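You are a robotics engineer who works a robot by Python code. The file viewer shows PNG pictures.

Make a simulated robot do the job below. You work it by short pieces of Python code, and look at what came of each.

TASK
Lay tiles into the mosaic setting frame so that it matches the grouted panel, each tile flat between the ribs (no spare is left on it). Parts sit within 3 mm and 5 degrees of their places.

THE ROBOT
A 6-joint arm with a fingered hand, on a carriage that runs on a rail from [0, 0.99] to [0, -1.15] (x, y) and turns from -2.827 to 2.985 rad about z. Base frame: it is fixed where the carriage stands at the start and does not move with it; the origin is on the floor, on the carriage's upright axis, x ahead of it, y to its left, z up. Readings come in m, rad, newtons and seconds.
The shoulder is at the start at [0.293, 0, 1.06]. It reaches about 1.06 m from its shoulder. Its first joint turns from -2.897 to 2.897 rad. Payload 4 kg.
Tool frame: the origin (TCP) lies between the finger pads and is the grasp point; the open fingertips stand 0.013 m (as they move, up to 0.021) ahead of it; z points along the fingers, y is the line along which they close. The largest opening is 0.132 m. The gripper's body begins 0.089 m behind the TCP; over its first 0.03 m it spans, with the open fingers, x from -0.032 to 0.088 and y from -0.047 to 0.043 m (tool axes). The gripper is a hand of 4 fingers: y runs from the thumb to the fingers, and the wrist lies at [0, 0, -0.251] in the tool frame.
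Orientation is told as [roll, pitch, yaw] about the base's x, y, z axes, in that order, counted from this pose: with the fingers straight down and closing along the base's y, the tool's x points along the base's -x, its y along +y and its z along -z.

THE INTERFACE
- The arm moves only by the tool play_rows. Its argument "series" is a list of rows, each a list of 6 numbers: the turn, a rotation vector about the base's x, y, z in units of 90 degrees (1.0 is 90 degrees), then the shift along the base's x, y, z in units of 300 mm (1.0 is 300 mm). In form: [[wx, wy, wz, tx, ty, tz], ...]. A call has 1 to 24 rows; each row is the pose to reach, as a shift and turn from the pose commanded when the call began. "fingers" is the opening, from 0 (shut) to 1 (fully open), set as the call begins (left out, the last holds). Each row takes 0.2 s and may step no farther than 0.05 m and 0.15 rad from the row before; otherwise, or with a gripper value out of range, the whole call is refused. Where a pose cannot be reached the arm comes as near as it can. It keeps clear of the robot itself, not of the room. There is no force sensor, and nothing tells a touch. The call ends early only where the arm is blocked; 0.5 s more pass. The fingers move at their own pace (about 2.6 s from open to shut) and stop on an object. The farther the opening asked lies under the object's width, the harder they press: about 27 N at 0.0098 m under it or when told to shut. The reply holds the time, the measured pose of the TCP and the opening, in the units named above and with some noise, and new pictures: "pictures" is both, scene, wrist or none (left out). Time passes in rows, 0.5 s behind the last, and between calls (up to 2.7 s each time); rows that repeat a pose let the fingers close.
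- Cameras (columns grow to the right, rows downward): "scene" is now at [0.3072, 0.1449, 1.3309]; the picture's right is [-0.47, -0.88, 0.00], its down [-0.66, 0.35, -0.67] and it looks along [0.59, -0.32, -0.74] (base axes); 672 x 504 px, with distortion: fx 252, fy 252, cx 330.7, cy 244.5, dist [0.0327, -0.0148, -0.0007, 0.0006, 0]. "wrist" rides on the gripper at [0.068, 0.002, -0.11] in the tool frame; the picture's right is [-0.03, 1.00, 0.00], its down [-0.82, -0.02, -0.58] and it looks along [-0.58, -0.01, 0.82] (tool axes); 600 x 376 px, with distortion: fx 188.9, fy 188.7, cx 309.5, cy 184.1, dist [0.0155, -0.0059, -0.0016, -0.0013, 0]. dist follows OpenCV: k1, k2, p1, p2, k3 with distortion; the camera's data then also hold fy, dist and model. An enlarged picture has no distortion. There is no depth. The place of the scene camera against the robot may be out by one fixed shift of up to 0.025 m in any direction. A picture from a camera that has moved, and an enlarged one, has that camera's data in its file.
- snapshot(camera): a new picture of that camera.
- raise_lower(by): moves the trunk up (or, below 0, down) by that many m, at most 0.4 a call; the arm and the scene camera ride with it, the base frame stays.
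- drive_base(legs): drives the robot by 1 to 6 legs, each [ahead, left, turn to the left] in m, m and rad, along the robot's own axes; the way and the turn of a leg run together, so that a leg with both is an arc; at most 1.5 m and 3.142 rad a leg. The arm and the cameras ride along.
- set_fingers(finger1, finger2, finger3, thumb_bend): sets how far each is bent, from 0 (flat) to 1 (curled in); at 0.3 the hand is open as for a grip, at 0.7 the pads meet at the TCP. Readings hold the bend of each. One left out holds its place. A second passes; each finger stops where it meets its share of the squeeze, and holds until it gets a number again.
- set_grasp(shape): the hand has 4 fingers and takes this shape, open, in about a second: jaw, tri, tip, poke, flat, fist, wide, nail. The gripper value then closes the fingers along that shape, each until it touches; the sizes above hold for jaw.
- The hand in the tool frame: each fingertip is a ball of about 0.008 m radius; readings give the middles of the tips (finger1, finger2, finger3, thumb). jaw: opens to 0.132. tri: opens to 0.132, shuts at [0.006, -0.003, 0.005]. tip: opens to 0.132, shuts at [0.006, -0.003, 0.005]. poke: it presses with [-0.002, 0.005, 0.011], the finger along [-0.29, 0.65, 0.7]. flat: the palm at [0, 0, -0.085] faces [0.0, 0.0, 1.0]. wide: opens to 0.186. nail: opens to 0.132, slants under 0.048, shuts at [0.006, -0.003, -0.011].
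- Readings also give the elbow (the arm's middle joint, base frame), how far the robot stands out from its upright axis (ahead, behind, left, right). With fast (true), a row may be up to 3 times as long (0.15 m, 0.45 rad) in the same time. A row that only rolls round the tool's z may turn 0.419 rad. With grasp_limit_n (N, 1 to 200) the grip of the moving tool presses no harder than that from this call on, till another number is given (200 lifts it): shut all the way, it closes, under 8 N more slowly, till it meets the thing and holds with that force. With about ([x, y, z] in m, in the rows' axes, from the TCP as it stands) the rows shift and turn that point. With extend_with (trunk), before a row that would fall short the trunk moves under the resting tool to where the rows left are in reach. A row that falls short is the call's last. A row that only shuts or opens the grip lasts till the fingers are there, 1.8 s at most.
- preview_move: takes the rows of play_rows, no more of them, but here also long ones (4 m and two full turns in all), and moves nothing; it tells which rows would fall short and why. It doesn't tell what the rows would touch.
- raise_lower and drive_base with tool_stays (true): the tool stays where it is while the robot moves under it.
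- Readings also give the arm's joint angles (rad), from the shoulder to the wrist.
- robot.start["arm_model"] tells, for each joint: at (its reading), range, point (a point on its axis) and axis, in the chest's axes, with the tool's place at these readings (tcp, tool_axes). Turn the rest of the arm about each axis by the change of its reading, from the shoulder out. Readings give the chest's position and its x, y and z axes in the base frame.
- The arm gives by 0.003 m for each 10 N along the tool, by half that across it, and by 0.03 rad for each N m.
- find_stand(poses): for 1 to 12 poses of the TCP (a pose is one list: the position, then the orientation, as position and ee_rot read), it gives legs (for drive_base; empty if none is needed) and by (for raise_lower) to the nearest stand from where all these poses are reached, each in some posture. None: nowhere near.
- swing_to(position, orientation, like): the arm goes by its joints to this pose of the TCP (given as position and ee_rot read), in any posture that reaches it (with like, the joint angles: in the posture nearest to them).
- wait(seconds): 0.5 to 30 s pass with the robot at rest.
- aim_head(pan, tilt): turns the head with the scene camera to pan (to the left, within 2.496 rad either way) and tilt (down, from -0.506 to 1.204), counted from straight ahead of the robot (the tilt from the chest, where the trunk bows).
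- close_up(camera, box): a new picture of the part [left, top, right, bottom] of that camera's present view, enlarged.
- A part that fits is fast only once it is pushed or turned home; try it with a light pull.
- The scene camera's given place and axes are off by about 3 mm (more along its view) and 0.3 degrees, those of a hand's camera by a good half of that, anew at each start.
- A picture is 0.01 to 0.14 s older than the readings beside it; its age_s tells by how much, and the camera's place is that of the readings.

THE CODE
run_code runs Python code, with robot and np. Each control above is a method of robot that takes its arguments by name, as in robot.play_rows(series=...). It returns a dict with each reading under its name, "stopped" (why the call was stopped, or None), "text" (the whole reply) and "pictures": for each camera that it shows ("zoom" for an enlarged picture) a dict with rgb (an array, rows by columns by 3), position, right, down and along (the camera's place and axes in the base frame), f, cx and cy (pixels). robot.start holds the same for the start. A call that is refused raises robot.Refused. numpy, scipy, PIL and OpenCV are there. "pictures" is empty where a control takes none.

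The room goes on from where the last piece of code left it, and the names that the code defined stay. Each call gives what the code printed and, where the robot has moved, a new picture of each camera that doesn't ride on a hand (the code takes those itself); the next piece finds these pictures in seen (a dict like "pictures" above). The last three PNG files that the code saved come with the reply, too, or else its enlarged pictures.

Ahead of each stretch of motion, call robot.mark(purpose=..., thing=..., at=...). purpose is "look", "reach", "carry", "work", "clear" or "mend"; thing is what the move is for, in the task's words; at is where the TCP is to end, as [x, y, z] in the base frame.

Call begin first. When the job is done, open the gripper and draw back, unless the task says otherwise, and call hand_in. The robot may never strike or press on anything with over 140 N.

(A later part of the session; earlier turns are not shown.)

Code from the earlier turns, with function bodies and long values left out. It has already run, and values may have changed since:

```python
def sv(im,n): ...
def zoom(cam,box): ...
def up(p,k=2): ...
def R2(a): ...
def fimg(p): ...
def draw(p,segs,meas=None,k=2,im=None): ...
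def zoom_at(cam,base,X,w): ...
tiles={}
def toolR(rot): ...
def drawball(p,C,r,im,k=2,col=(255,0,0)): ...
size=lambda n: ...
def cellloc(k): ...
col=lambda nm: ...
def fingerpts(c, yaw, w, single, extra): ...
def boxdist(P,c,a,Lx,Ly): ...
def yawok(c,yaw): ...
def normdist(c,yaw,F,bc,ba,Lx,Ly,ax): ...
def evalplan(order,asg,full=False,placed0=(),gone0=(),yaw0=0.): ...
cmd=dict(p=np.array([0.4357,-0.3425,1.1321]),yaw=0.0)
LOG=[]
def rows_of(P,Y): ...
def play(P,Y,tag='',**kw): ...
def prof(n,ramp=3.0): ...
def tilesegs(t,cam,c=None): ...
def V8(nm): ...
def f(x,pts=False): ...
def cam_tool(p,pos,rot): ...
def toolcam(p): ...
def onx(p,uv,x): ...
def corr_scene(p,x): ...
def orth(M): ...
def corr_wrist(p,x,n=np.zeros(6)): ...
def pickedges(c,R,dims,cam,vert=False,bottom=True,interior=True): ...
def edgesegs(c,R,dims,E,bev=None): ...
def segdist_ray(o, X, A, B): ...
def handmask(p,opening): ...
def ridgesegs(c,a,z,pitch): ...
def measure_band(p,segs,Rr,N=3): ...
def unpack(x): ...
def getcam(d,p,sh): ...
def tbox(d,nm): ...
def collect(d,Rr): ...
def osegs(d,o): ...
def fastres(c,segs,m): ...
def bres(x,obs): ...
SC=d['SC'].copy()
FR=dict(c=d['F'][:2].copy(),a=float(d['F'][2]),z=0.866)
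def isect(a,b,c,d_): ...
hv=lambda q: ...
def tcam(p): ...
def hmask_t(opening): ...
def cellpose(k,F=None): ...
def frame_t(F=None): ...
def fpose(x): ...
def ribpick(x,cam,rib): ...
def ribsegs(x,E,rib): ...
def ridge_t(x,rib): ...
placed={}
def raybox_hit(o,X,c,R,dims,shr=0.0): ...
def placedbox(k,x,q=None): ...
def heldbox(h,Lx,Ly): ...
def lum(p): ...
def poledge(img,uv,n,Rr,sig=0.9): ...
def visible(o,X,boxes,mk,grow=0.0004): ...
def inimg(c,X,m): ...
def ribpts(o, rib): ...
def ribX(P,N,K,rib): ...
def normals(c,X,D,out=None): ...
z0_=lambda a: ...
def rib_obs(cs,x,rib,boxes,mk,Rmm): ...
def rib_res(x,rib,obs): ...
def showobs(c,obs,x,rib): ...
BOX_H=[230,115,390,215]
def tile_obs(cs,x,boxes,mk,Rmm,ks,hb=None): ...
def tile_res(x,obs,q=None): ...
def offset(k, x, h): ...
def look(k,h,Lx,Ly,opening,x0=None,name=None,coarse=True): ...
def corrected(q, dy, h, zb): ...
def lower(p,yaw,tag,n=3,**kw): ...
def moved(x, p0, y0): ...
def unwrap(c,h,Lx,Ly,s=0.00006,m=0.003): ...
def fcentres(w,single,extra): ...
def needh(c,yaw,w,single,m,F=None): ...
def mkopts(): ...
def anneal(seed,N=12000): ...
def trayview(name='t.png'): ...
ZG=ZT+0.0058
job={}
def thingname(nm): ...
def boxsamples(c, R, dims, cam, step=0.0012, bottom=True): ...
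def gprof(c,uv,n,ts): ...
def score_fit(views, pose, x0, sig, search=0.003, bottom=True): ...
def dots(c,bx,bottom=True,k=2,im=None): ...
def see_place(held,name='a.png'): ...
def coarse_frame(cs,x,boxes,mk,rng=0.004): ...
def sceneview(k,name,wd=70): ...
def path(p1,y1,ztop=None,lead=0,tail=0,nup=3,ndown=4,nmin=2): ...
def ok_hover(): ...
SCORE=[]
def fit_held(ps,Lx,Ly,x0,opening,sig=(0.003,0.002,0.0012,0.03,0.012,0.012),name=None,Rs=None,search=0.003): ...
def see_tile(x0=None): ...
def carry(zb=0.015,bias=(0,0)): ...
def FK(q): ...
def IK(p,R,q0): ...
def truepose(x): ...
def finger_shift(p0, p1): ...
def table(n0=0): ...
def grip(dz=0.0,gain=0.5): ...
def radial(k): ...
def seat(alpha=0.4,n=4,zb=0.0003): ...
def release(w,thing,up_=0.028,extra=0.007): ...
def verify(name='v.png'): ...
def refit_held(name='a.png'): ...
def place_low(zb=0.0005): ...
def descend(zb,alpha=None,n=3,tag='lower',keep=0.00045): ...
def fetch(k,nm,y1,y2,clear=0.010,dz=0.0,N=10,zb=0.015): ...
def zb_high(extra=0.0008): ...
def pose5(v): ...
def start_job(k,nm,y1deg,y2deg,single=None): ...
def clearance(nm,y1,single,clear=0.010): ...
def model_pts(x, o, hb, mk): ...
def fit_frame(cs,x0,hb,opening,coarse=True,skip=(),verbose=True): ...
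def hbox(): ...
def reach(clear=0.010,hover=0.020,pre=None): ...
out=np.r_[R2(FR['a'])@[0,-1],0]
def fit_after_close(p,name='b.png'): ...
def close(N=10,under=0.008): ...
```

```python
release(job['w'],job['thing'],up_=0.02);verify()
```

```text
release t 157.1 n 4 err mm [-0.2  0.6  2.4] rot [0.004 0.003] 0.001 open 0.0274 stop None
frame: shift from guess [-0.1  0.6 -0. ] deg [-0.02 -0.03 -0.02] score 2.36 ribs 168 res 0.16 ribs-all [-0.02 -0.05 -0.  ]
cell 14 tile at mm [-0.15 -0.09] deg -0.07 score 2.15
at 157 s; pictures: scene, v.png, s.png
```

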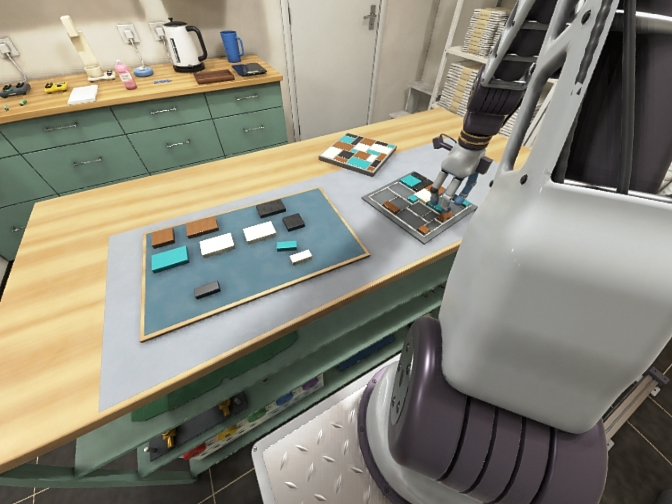

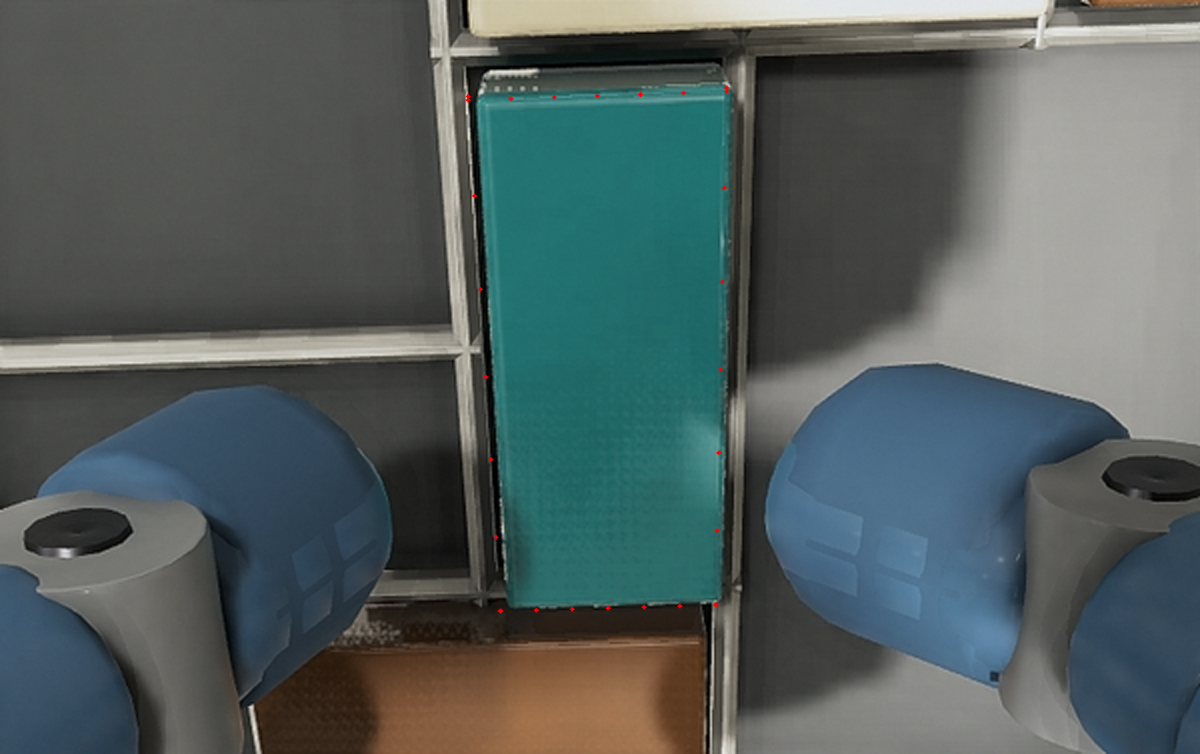

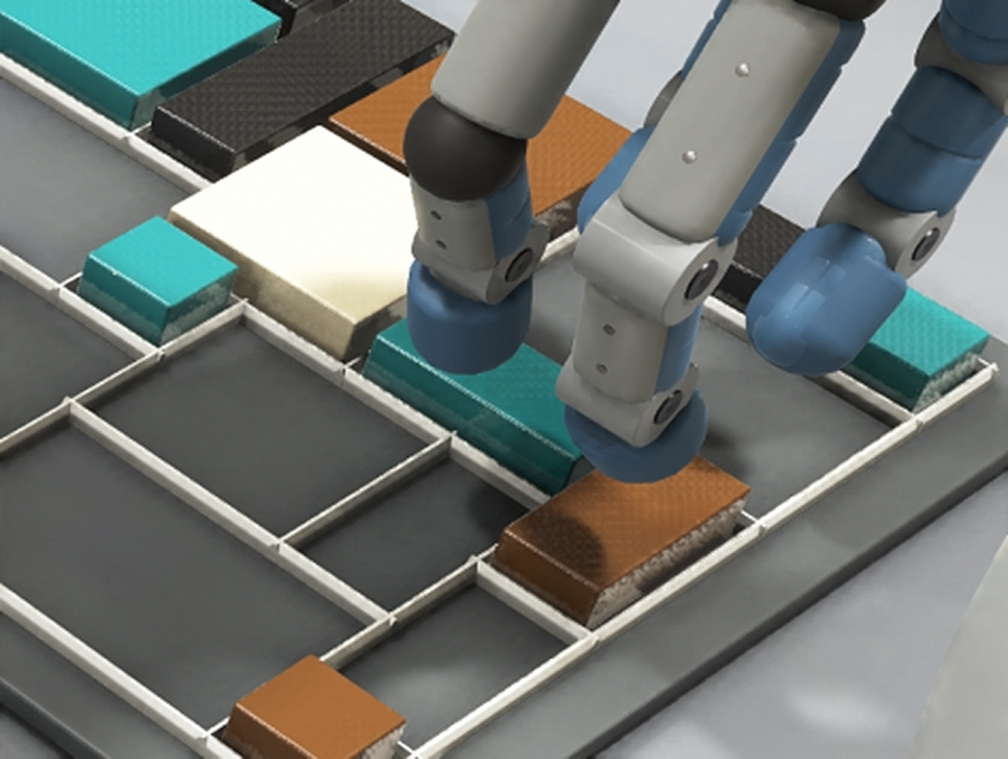

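```python
placed[14]=np.array([-0.0001,-0.00065,0.0])
start_job(15,'W23b',-183,-81,True);r=reach()
if ok_hover():
    grip(-0.0005)
    if abs(job['hpre'][0]+0.019)<0.0018: close(16,0.012)
base=corr_scene(robot.snapshot(camera='scene')['pictures']['scene'],SC);sv(up(zoom_at('scene',base,cmd['p'],80),1.5),'s.png')
```

```text
reach t 160.3 n 14 err mm [-1.7 -0.4 -0.5] rot [0.001 0.   ] 0.004 open 0.0812 stop None
held mm [-21.31   0.82 -23.83] deg [-0.21 -0.    0.02] score 2.32
down t 161.1 n 3 err mm [-1.2  0.8  0.3] rot [-0.001  0.   ] 0.006 open 0.0812 stop None
held mm [-18.91   2.49  -5.48] deg [-0.24  0.01  0.02] score 2.4
close t 162.4 n 1 err mm [-1.3  0.8  0.4] rot [-0.001  0.   ] 0.006 open 0.0558 stop None
[[0.018, 0.0408, 0.0054], [-0.0178, 0.0209, 0.0039], [-0.0181, -0.0218, 0.0025], [0.0189, -0.0403, 0.0049]]
held mm [-19.14   0.66  -4.61] deg [-0.18 -0.02  0.01] score 2.25
at 162 s; pictures: scene, h.png, b.png, s.png
```

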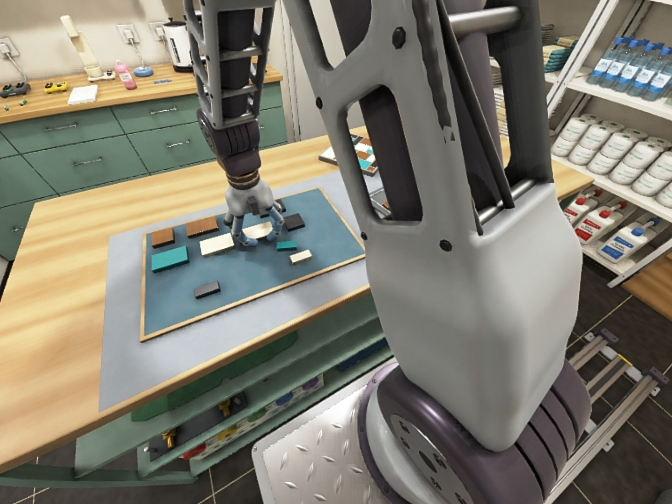

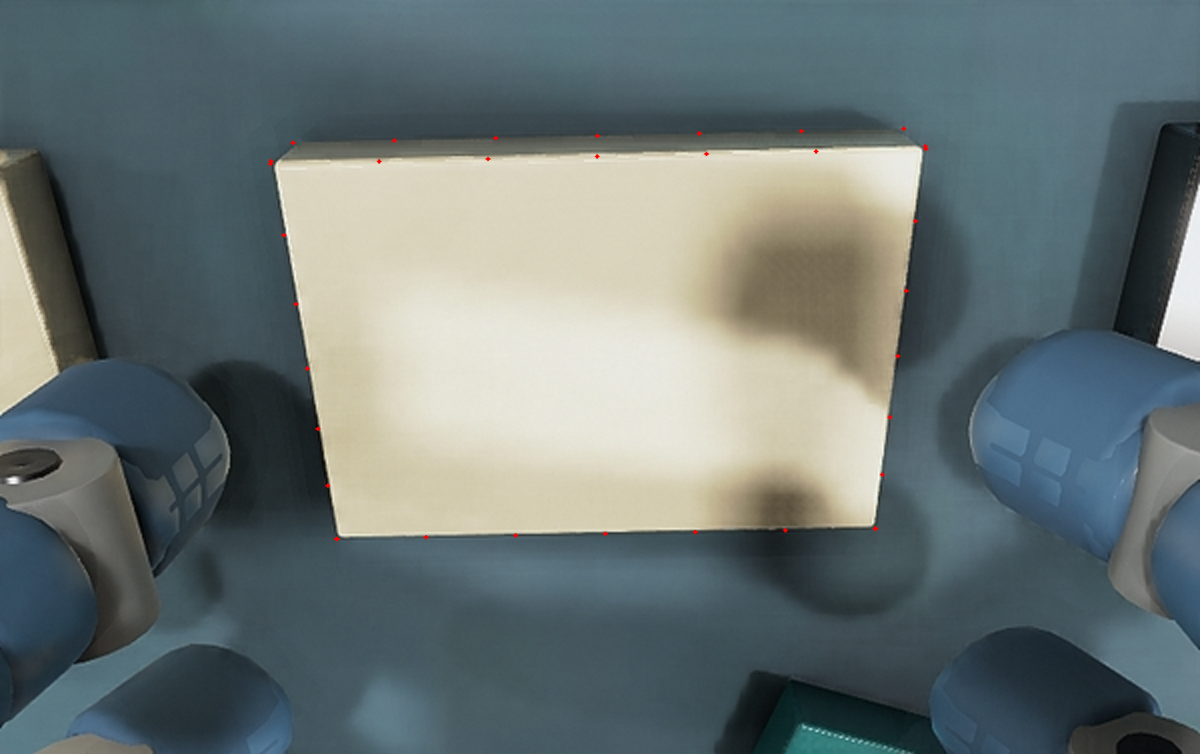

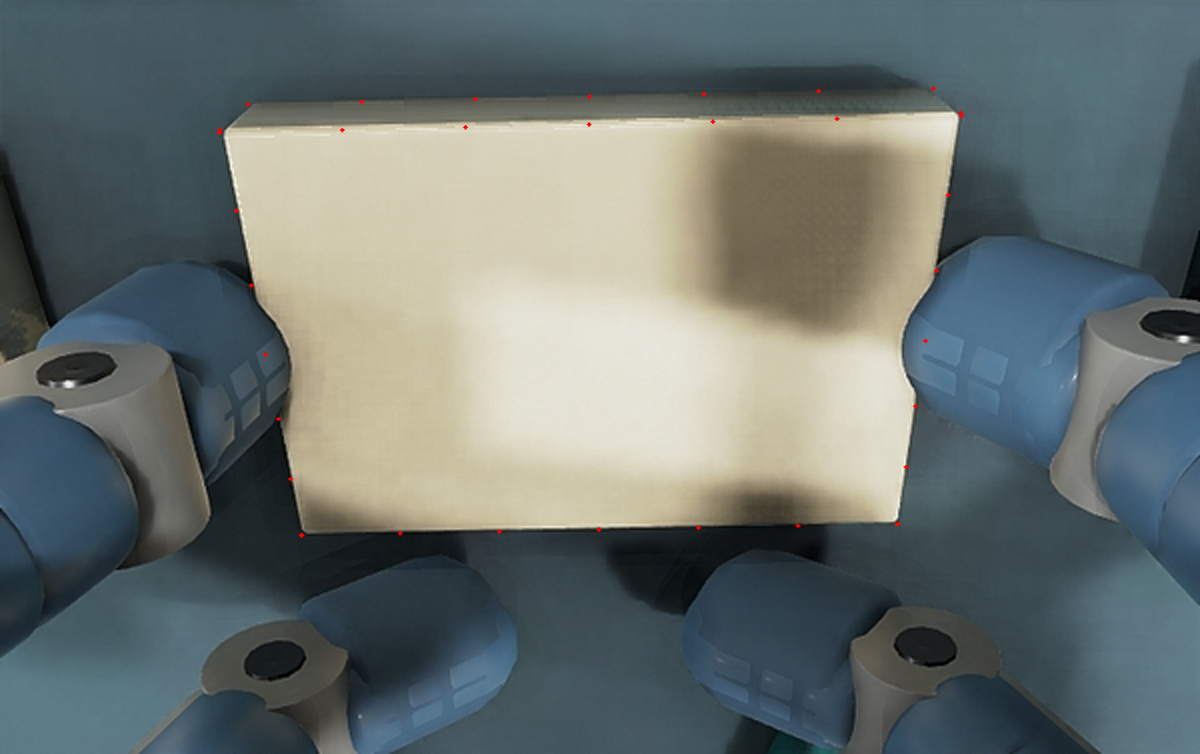

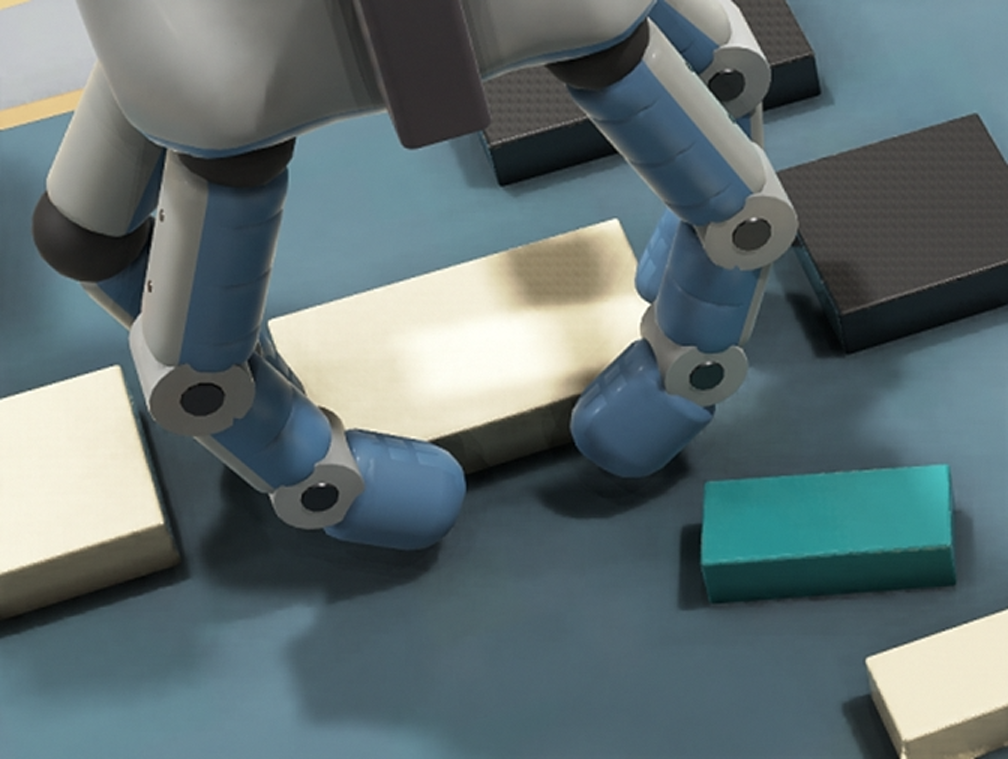

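```python
carry(0.016,bias=0.0002*radial(15));refit_held();job['off']=offset(job['k'],job['x'],job['h'])
fit_held([zoom('wrist',hbox())],job['l'],job['w'],job['h'],job['op'],sig=(0.0003,0.0005,0.0006,0.005,0.004,0.004),search=0.0008,name='b.png');print(LOG[-1][3]['fingertips'])
```

```text
carry t 166.7 n 19 err mm [ 0.8 -0.1  0.6] rot [-0.005  0.   ] 0.002 open 0.0614 stop None
frame: shift from guess [-0.4 -0.   1.6] deg [0.09 0.26 0.01] score 2.28 ribs 124 res 0.12 ribs-all [-0.02  0.01 -0.09]
offset in frame axes mm [ 0.13 -0.47 14.69] yaw -0.09 tilt [ 0.27 -0.  ]
pads [-0.17  1.07]
slip mm [-0.05 -0.38] side 0.45 pitch 0.56 score 2.12
offset in frame axes mm [ 0.58 -0.31 14.31] yaw -0.09 tilt [ 0.27 -0.55]
held mm [-19.25   1.23  -4.96] deg [-0.07  0.03  0.55] score 2.24
[[0.0177, 0.0414, 0.0052], [-0.0173, 0.0332, 0.0046], [-0.0185, -0.034, 0.005], [0.0189, -0.0403, 0.0049]]
at 167 s; pictures: scene, a.png, b.png
```

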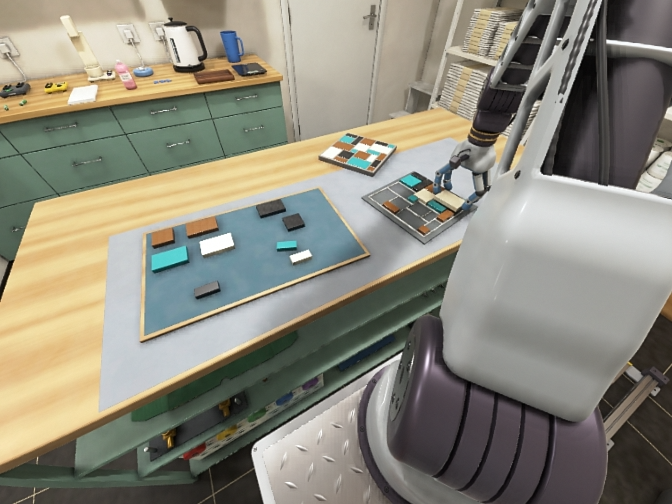

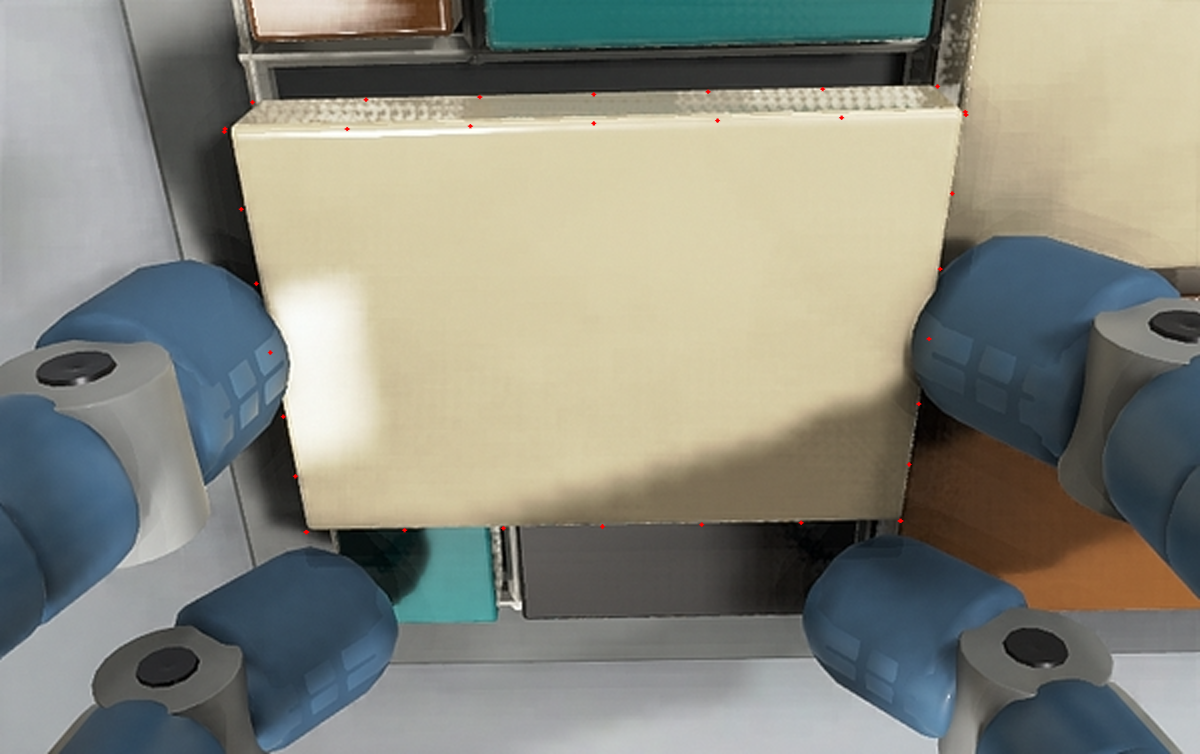

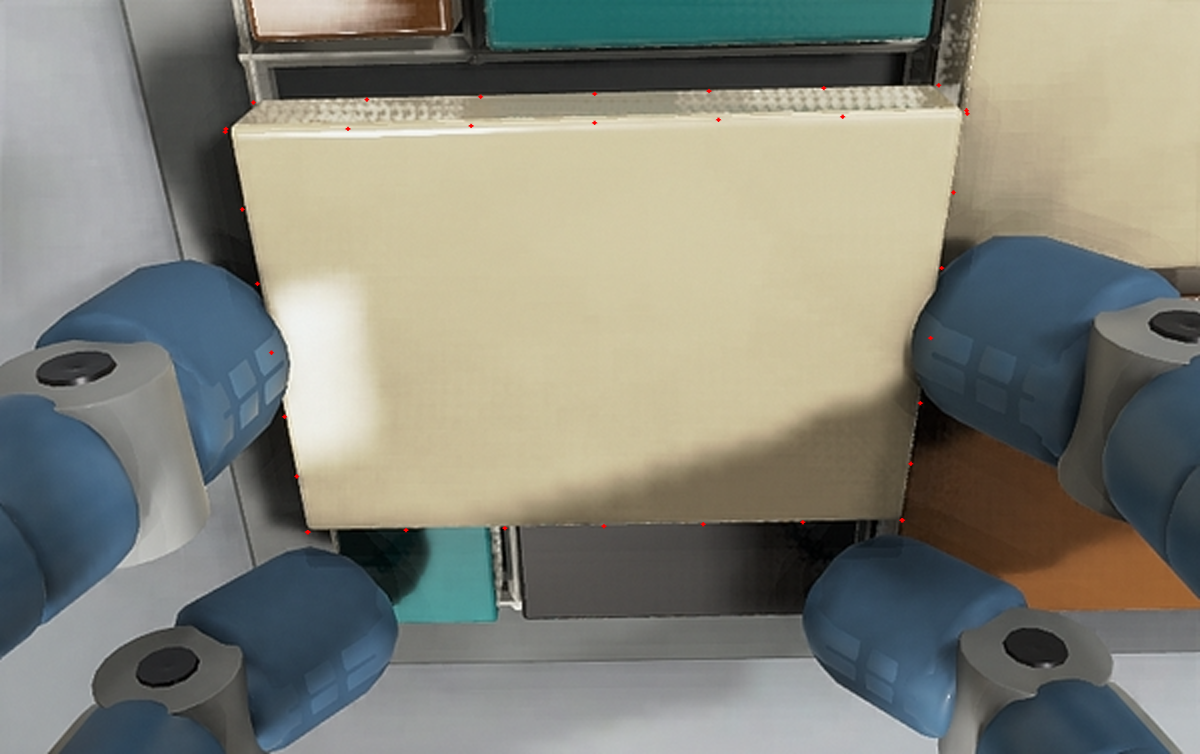

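```python
job['h'][1]=0.0012;job['h'][2]-=0.0003;job['off']=offset(job['k'],job['x'],job['h'])
print(zb_high(0.0006));descend(zb_high(0.0006),n=3,keep=0.0007);see_place(False);print(LOG[-1][3]['fingertips'])
```

```text
offset in frame axes mm [ 0.67 -0.31 14.01] yaw -0.09 tilt [ 0.27 -0.55]
0.008303435030847392
step mm [ 0.    0.   -6.39] 0.0
lower t 167.8 n 3 err mm [1.5 0.7 0.3] rot [ 0.001 -0.001] -0.002 open 0.0609 stop None
frame: shift from guess [ 0.1  0.2 -1.6] deg [ 0.02 -0.18 -0.02] score 2.29 ribs 116 res 0.11 ribs-all [-0.03  0.02 -0.02]
offset in frame axes mm [ 0.41 -0.15  9.02] yaw -0.11 tilt [ 0.09 -0.57]
[[0.0177, 0.0414, 0.0052], [-0.0182, 0.0317, 0.0035], [-0.0181, -0.0326, 0.0045], [0.0189, -0.0403, 0.0049]]
at 168 s; pictures: scene, a.png
```

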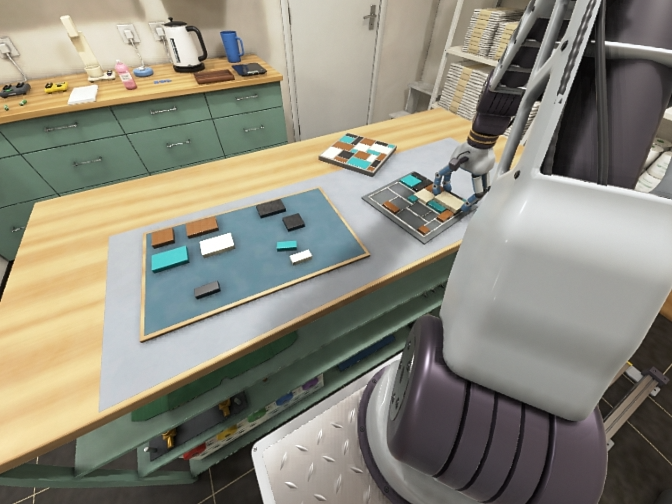

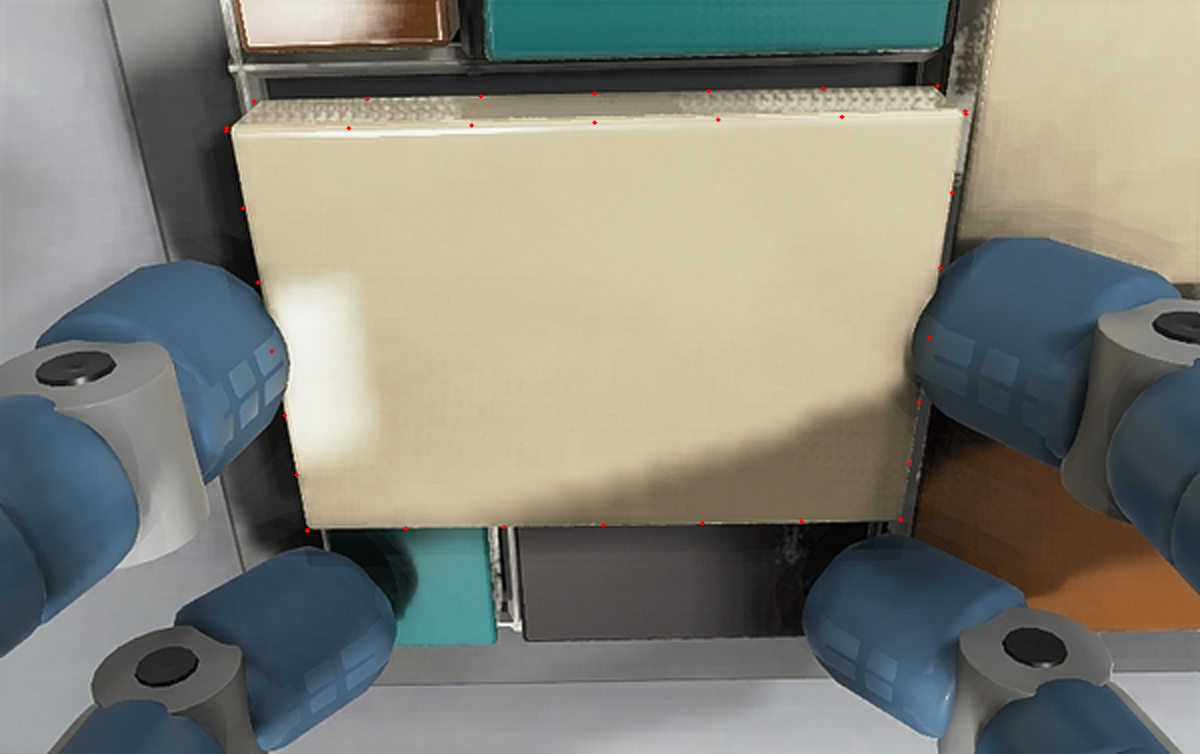

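```python
release(job['w'],job['thing'],up_=0.02);verify()
```

```text
release t 170.0 n 4 err mm [-0.1  0.5  0.6] rot [-0.001  0.   ] 0.002 open 0.0794 stop None
frame: shift from guess [-0.2  0.9  1.2] deg [-0.02 -0.01 -0.03] score 2.21 ribs 153 res 0.14 ribs-all [-0.04  0.   -0.04]
cell 15 tile at mm [ 0.12 -0.4 ] deg -0.04 score 2.39
at 170 s; pictures: scene, v.png, s.png
```

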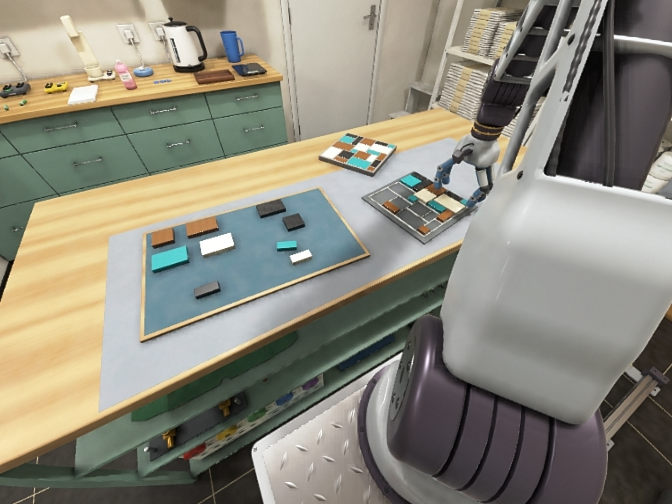

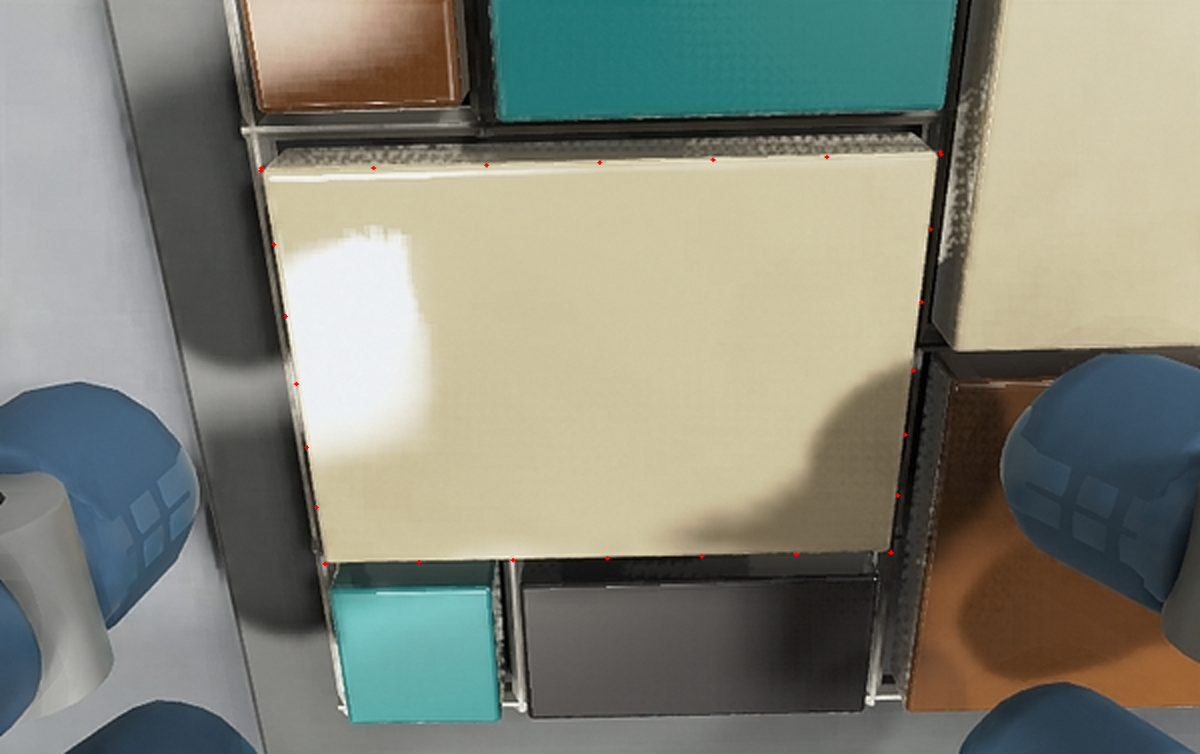

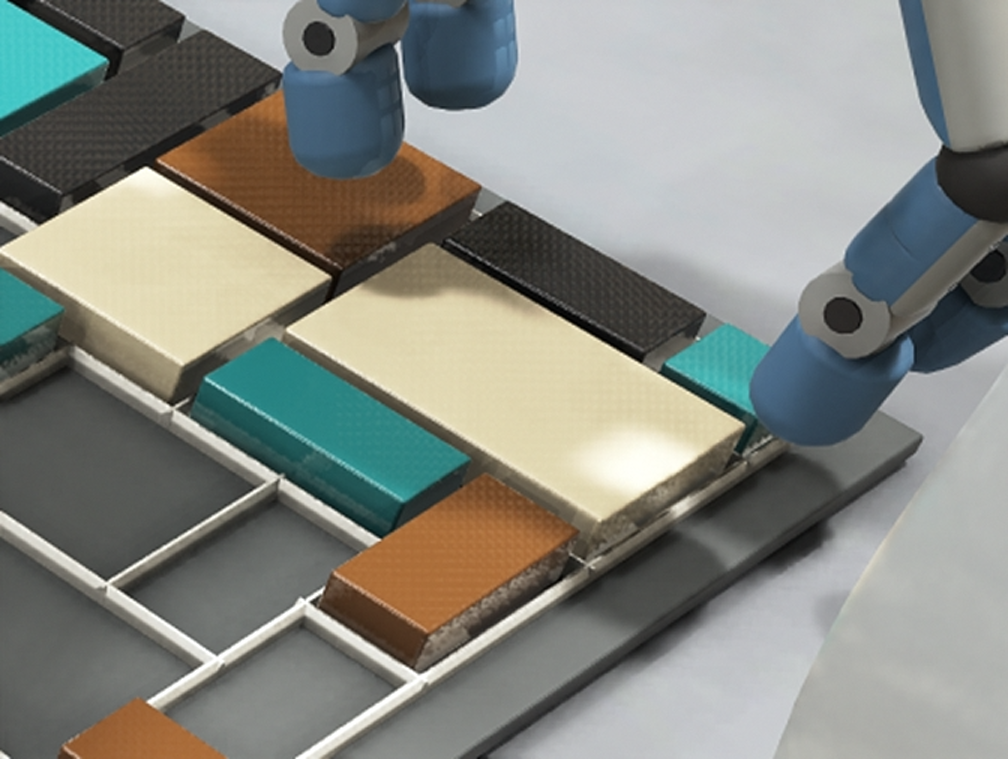

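```python
def fetch(k,nm,y1,y2,single=None,clear=0.010,dz=0.0,N=10,under=0.008,zb=0.015):
    start_job(k,nm,y1,y2,single);reach(clear)
    if not ok_hover(): print('STOP at hover');return False
    grip(dz)
    if job['single'] and abs(job['hpre'][0]+0.019)>0.0018: print('STOP before close');return False
    close(N,under);h=job['h']
    if (abs(job['opr']-job['w']+0.003)>0.004 and not job['single']) or SCORE[-1]<1.5 or abs(h[2]-job['hpre'][2])>0.003: print('STOP after close');return False
    carry(zb,bias=0.0002*radial(k));refit_held();job['off']=offset(job['k'],job['x'],job['h']);return True
fetch(19,'K12b',-93,-81)
```

```text
reach t 174.0 n 18 err mm [ 0.6 -2.2 -0.6] rot [-0.002  0.001] 0.005 open 0.031 stop None
held mm [ -3.61   0.74 -25.53] deg [-0.57 -0.    0.01] score 2.38
down t 175.1 n 3 err mm [ 1.1 -0.4 -0.2] rot [-0.002  0.002] 0.001 open 0.031 stop None
held mm [-1.    0.87 -5.82] deg [ 0.1  0.  -0. ] score 2.43
close t 176.2 n 1 err mm [ 1.3 -0.3  0.2] rot [-0.002  0.002] 0.001 open 0.0164 stop None
[[0.0181, 0.0178, 0.0048], [-0.0182, 0.0172, 0.0054], [-0.0182, -0.0149, 0.0053], [0.0179, -0.0151, 0.0051]]
held mm [-1.09  1.99 -5.53] deg [-0.12 -0.    0.07] score 2.47
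carry t 180.3 n 18 err mm [ 1.1 -0.2  1.7] rot [-0.005  0.002] -0.001 open 0.017 stop None
frame: shift from guess [-1.   1.2  0.3] deg [ 0.13  0.22 -0.  ] score 2.48 ribs 169 res 0.18 ribs-all [0.01 0.05 0.05]
offset in frame axes mm [-0.94 -0.98 15.08] yaw -0.13 tilt [ 0.22 -0.07]
pads [ 1.09 -1.66  0.7  -1.25]
slip mm [-0.    0.34] side 0.0 pitch 0.06 score 2.37
offset in frame axes mm [-0.94 -0.97 15.41] yaw -0.13 tilt [ 0.22 -0.06]
at 180 s; pictures: scene, h.png, b.png, a.png
```

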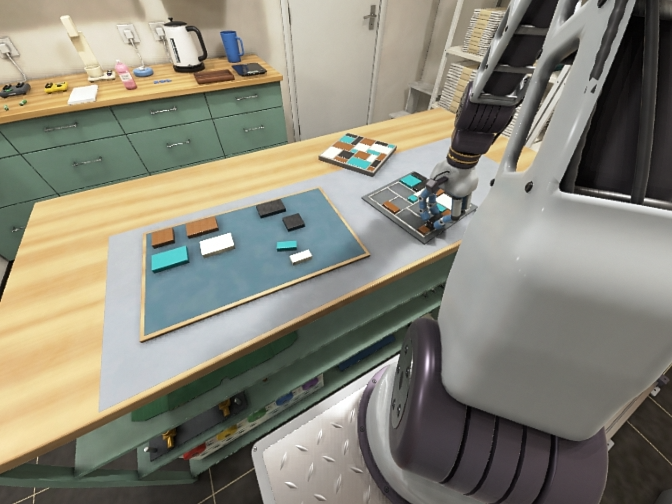

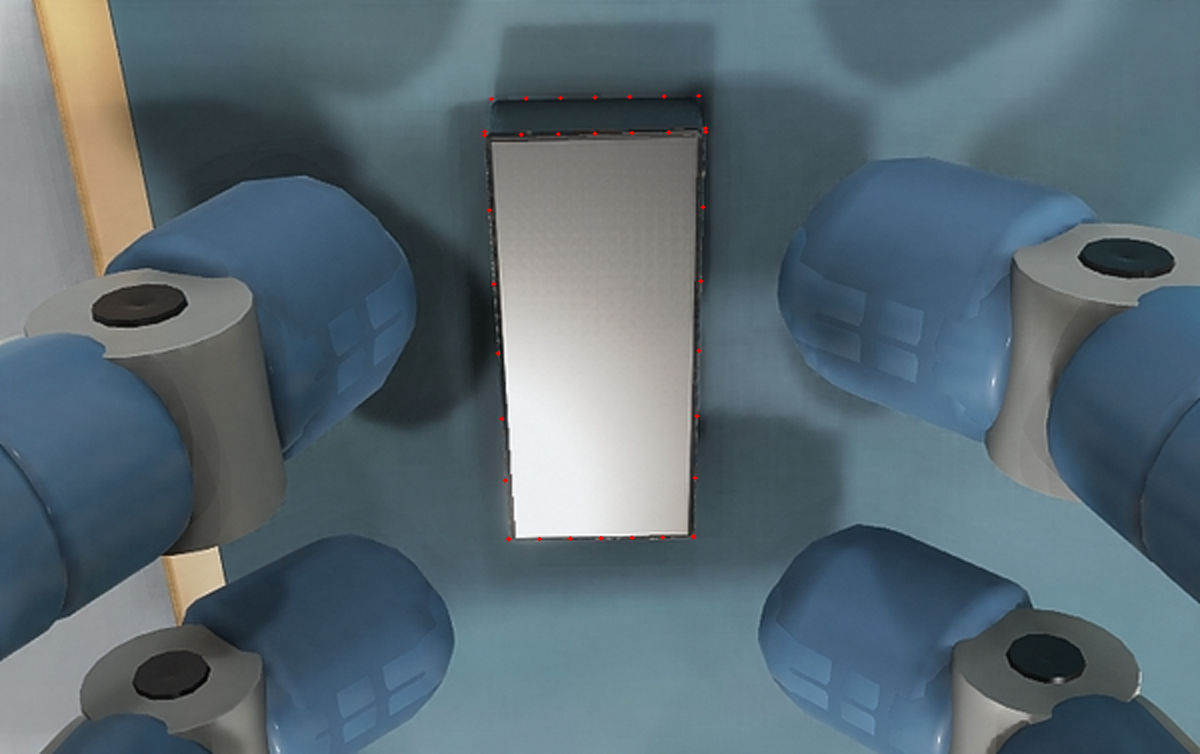

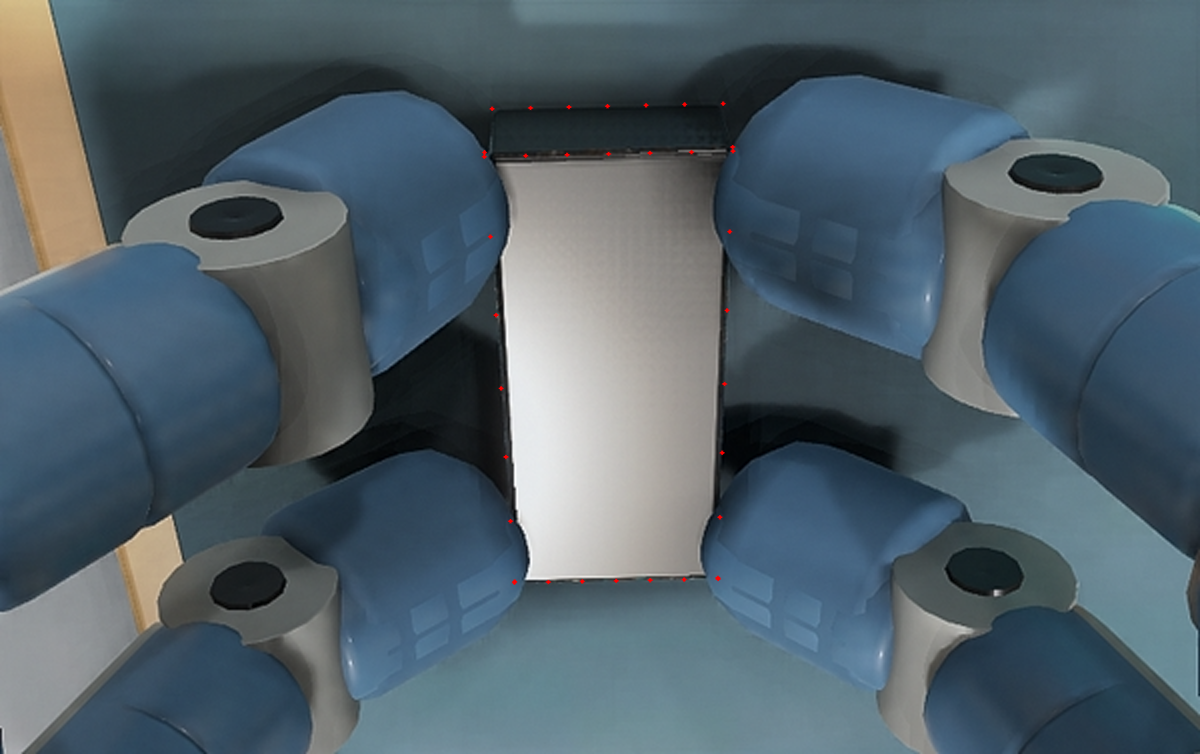

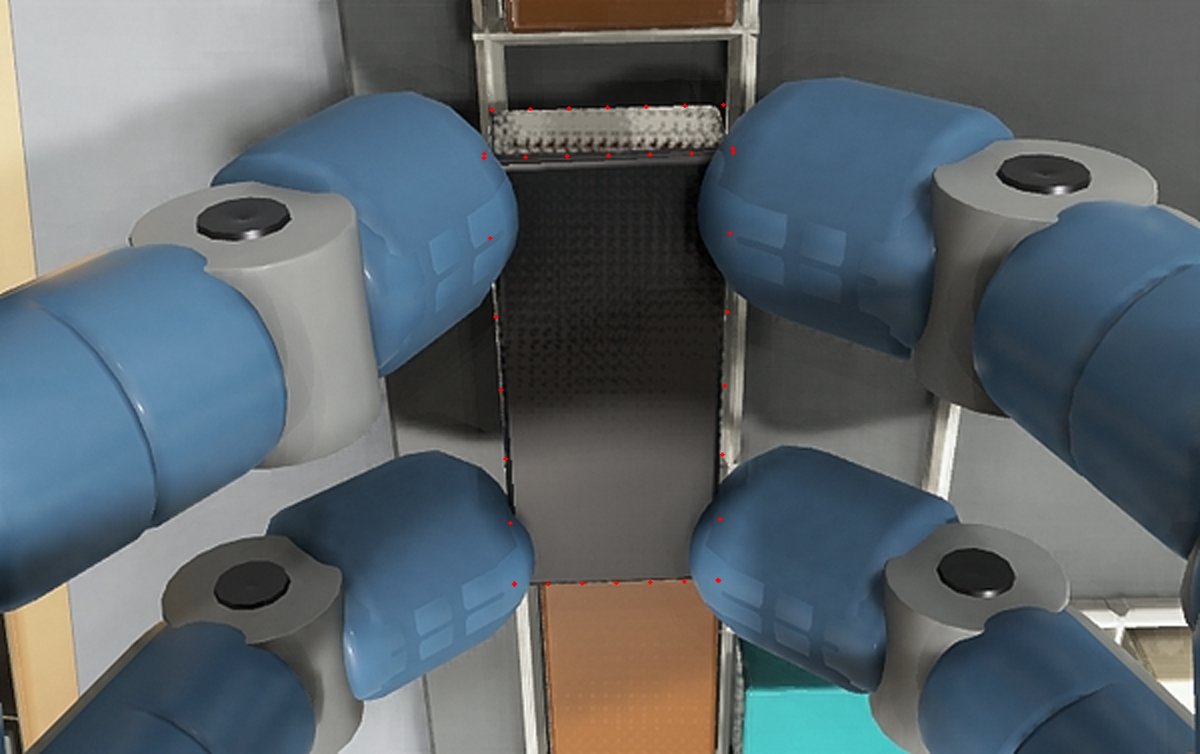

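```python
job['h'][1]-=0.00025;job['off']=offset(job['k'],job['x'],job['h']);place_low(0.0003)
```

```text
offset in frame axes mm [-1.19 -0.97 15.41] yaw -0.13 tilt [ 0.22 -0.06]
step mm [  0.46   0.34 -14.62] 0.0
seat t 181.6 n 4 err mm [ 1.9 -0.8  0.5] rot [-0.006  0.002] -0.0 open 0.0171 stop None
frame: shift from guess [ 0.1 -1.4  0.2] deg [-0.05  0.05 -0.03] score 2.39 ribs 149 res 0.21 ribs-all [0.02 0.03 0.12]
offset in frame axes mm [ 0.59 -0.67  0.7 ] yaw -0.08 tilt [ 0.28 -0.09]
release t 183.6 n 4 err mm [ 1.2 -0.3  1.5] rot [-0.004  0.   ] -0.002 open 0.0261 stop None
frame: shift from guess [-0.5  1.   1.1] deg [ 0.04  0.   -0.02] score 2.45 ribs 205 res 0.16 ribs-all [-0.   -0.01  0.04]
cell 19 tile at mm [ 0.49 -0.6 ] deg 0.03 score 2.08
at 184 s; pictures: scene, a.png, v.png, s.png
```

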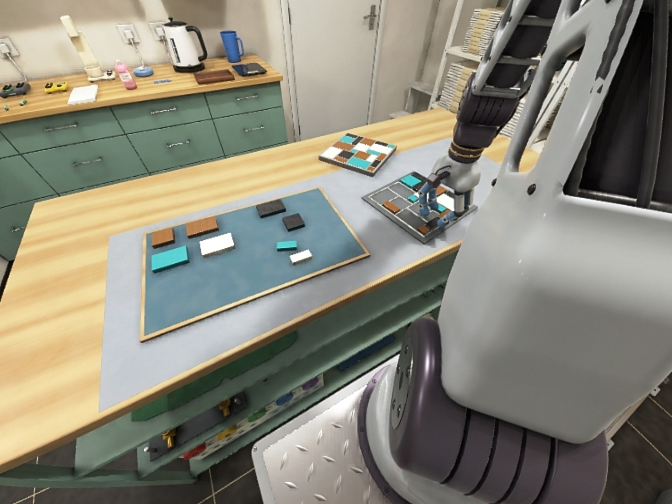

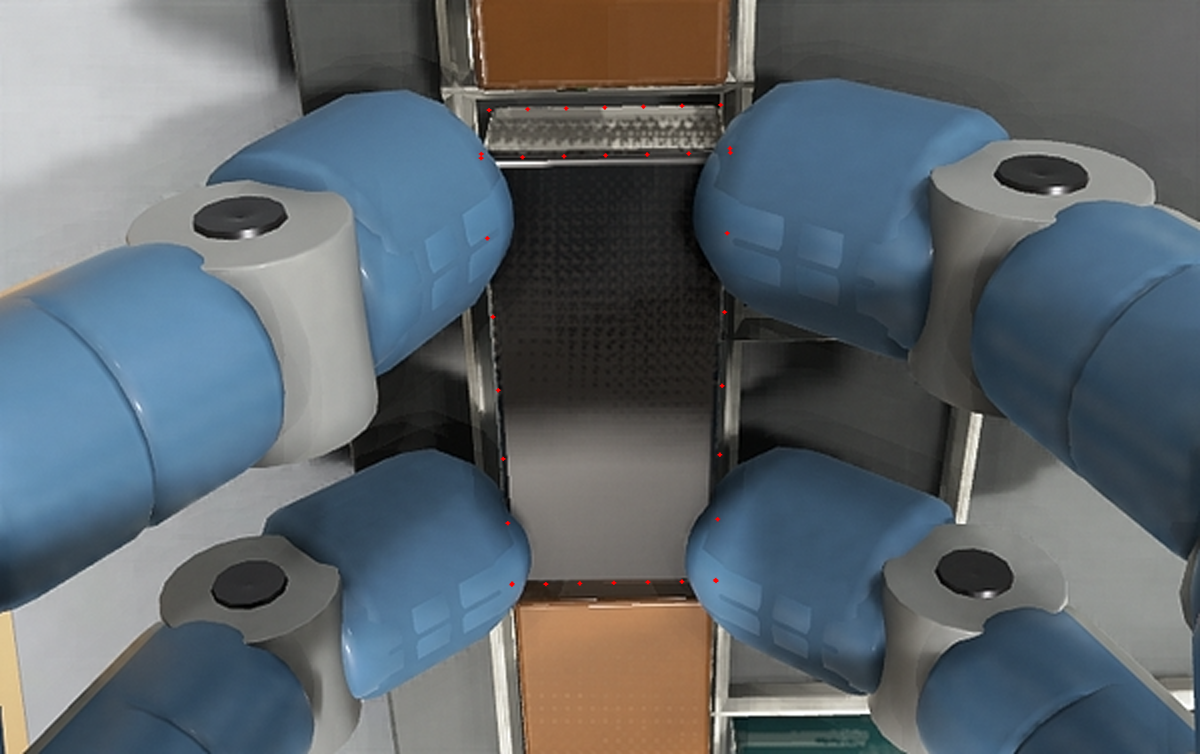

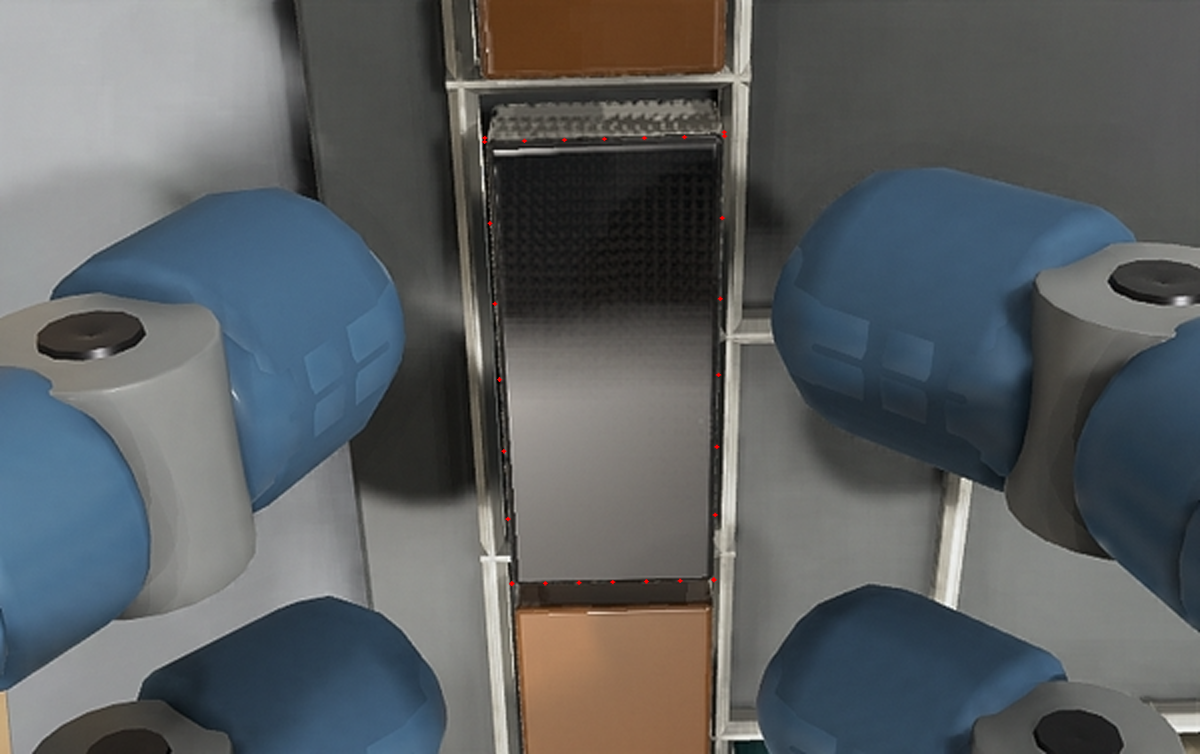

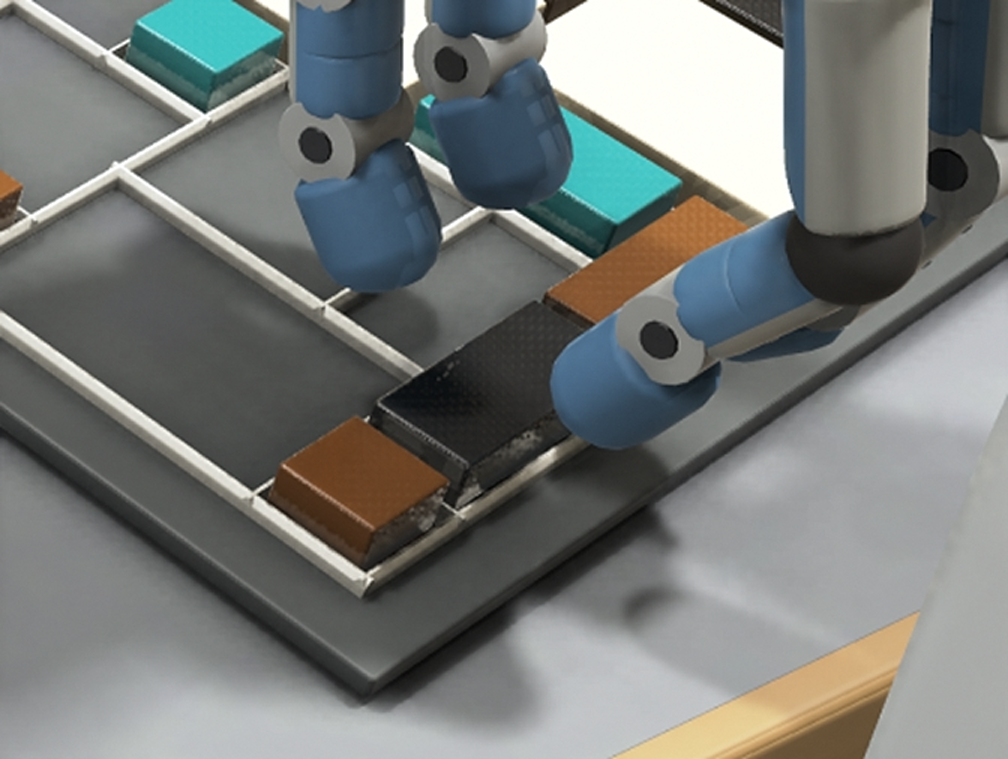

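```python
fetch(7,'K22',-93,-81)
```

```text
reach t 186.2 n 11 err mm [1.7 0.7 0. ] rot [ 0.    -0.001] -0.001 open 0.0546 stop None
held mm [ -0.22   1.7  -26.52] deg [ 0.66  0.   -0.01] score 2.28
down t 187.1 n 3 err mm [ 0.4  0.8 -0.2] rot [-0.001  0.002] 0.003 open 0.0546 stop None
held mm [-1.07  2.05 -5.97] deg [-0.13  0.01  0.01] score 2.24
close t 188.4 n 1 err mm [ 0.5  0.8 -0.2] rot [-0.001  0.002] 0.003 open 0.042 stop None
[[0.0172, 0.0285, 0.0051], [-0.0182, 0.0293, 0.0058], [-0.0189, -0.0282, 0.0055], [0.0183, -0.028, 0.005]]
held mm [-0.89  1.29 -4.73] deg [-0.11  0.04  0.01] score 2.22
carry t 191.4 n 13 err mm [ 2.9 -1.7  0.5] rot [-0.002 -0.002] -0.0 open 0.0416 stop None
frame: shift from guess [-1.8 -1.1  0.7] deg [ 0.19  0.11 -0.07] score 2.32 ribs 177 res 0.23 ribs-all [-0.02 -0.04  0.06]
offset in frame axes mm [ 1.47 -2.06 14.31] yaw -0.19 tilt [ 0.07 -0.07]
pads [-0.31 -0.35  0.05 -0.3 ]
slip mm [-0.02  0.17] side -0.31 pitch -0.02 score 2.42
offset in frame axes mm [ 1.17 -2.05 14.48] yaw -0.19 tilt [ 0.07 -0.04]
at 191 s; pictures: scene, h.png, b.png, a.png
```

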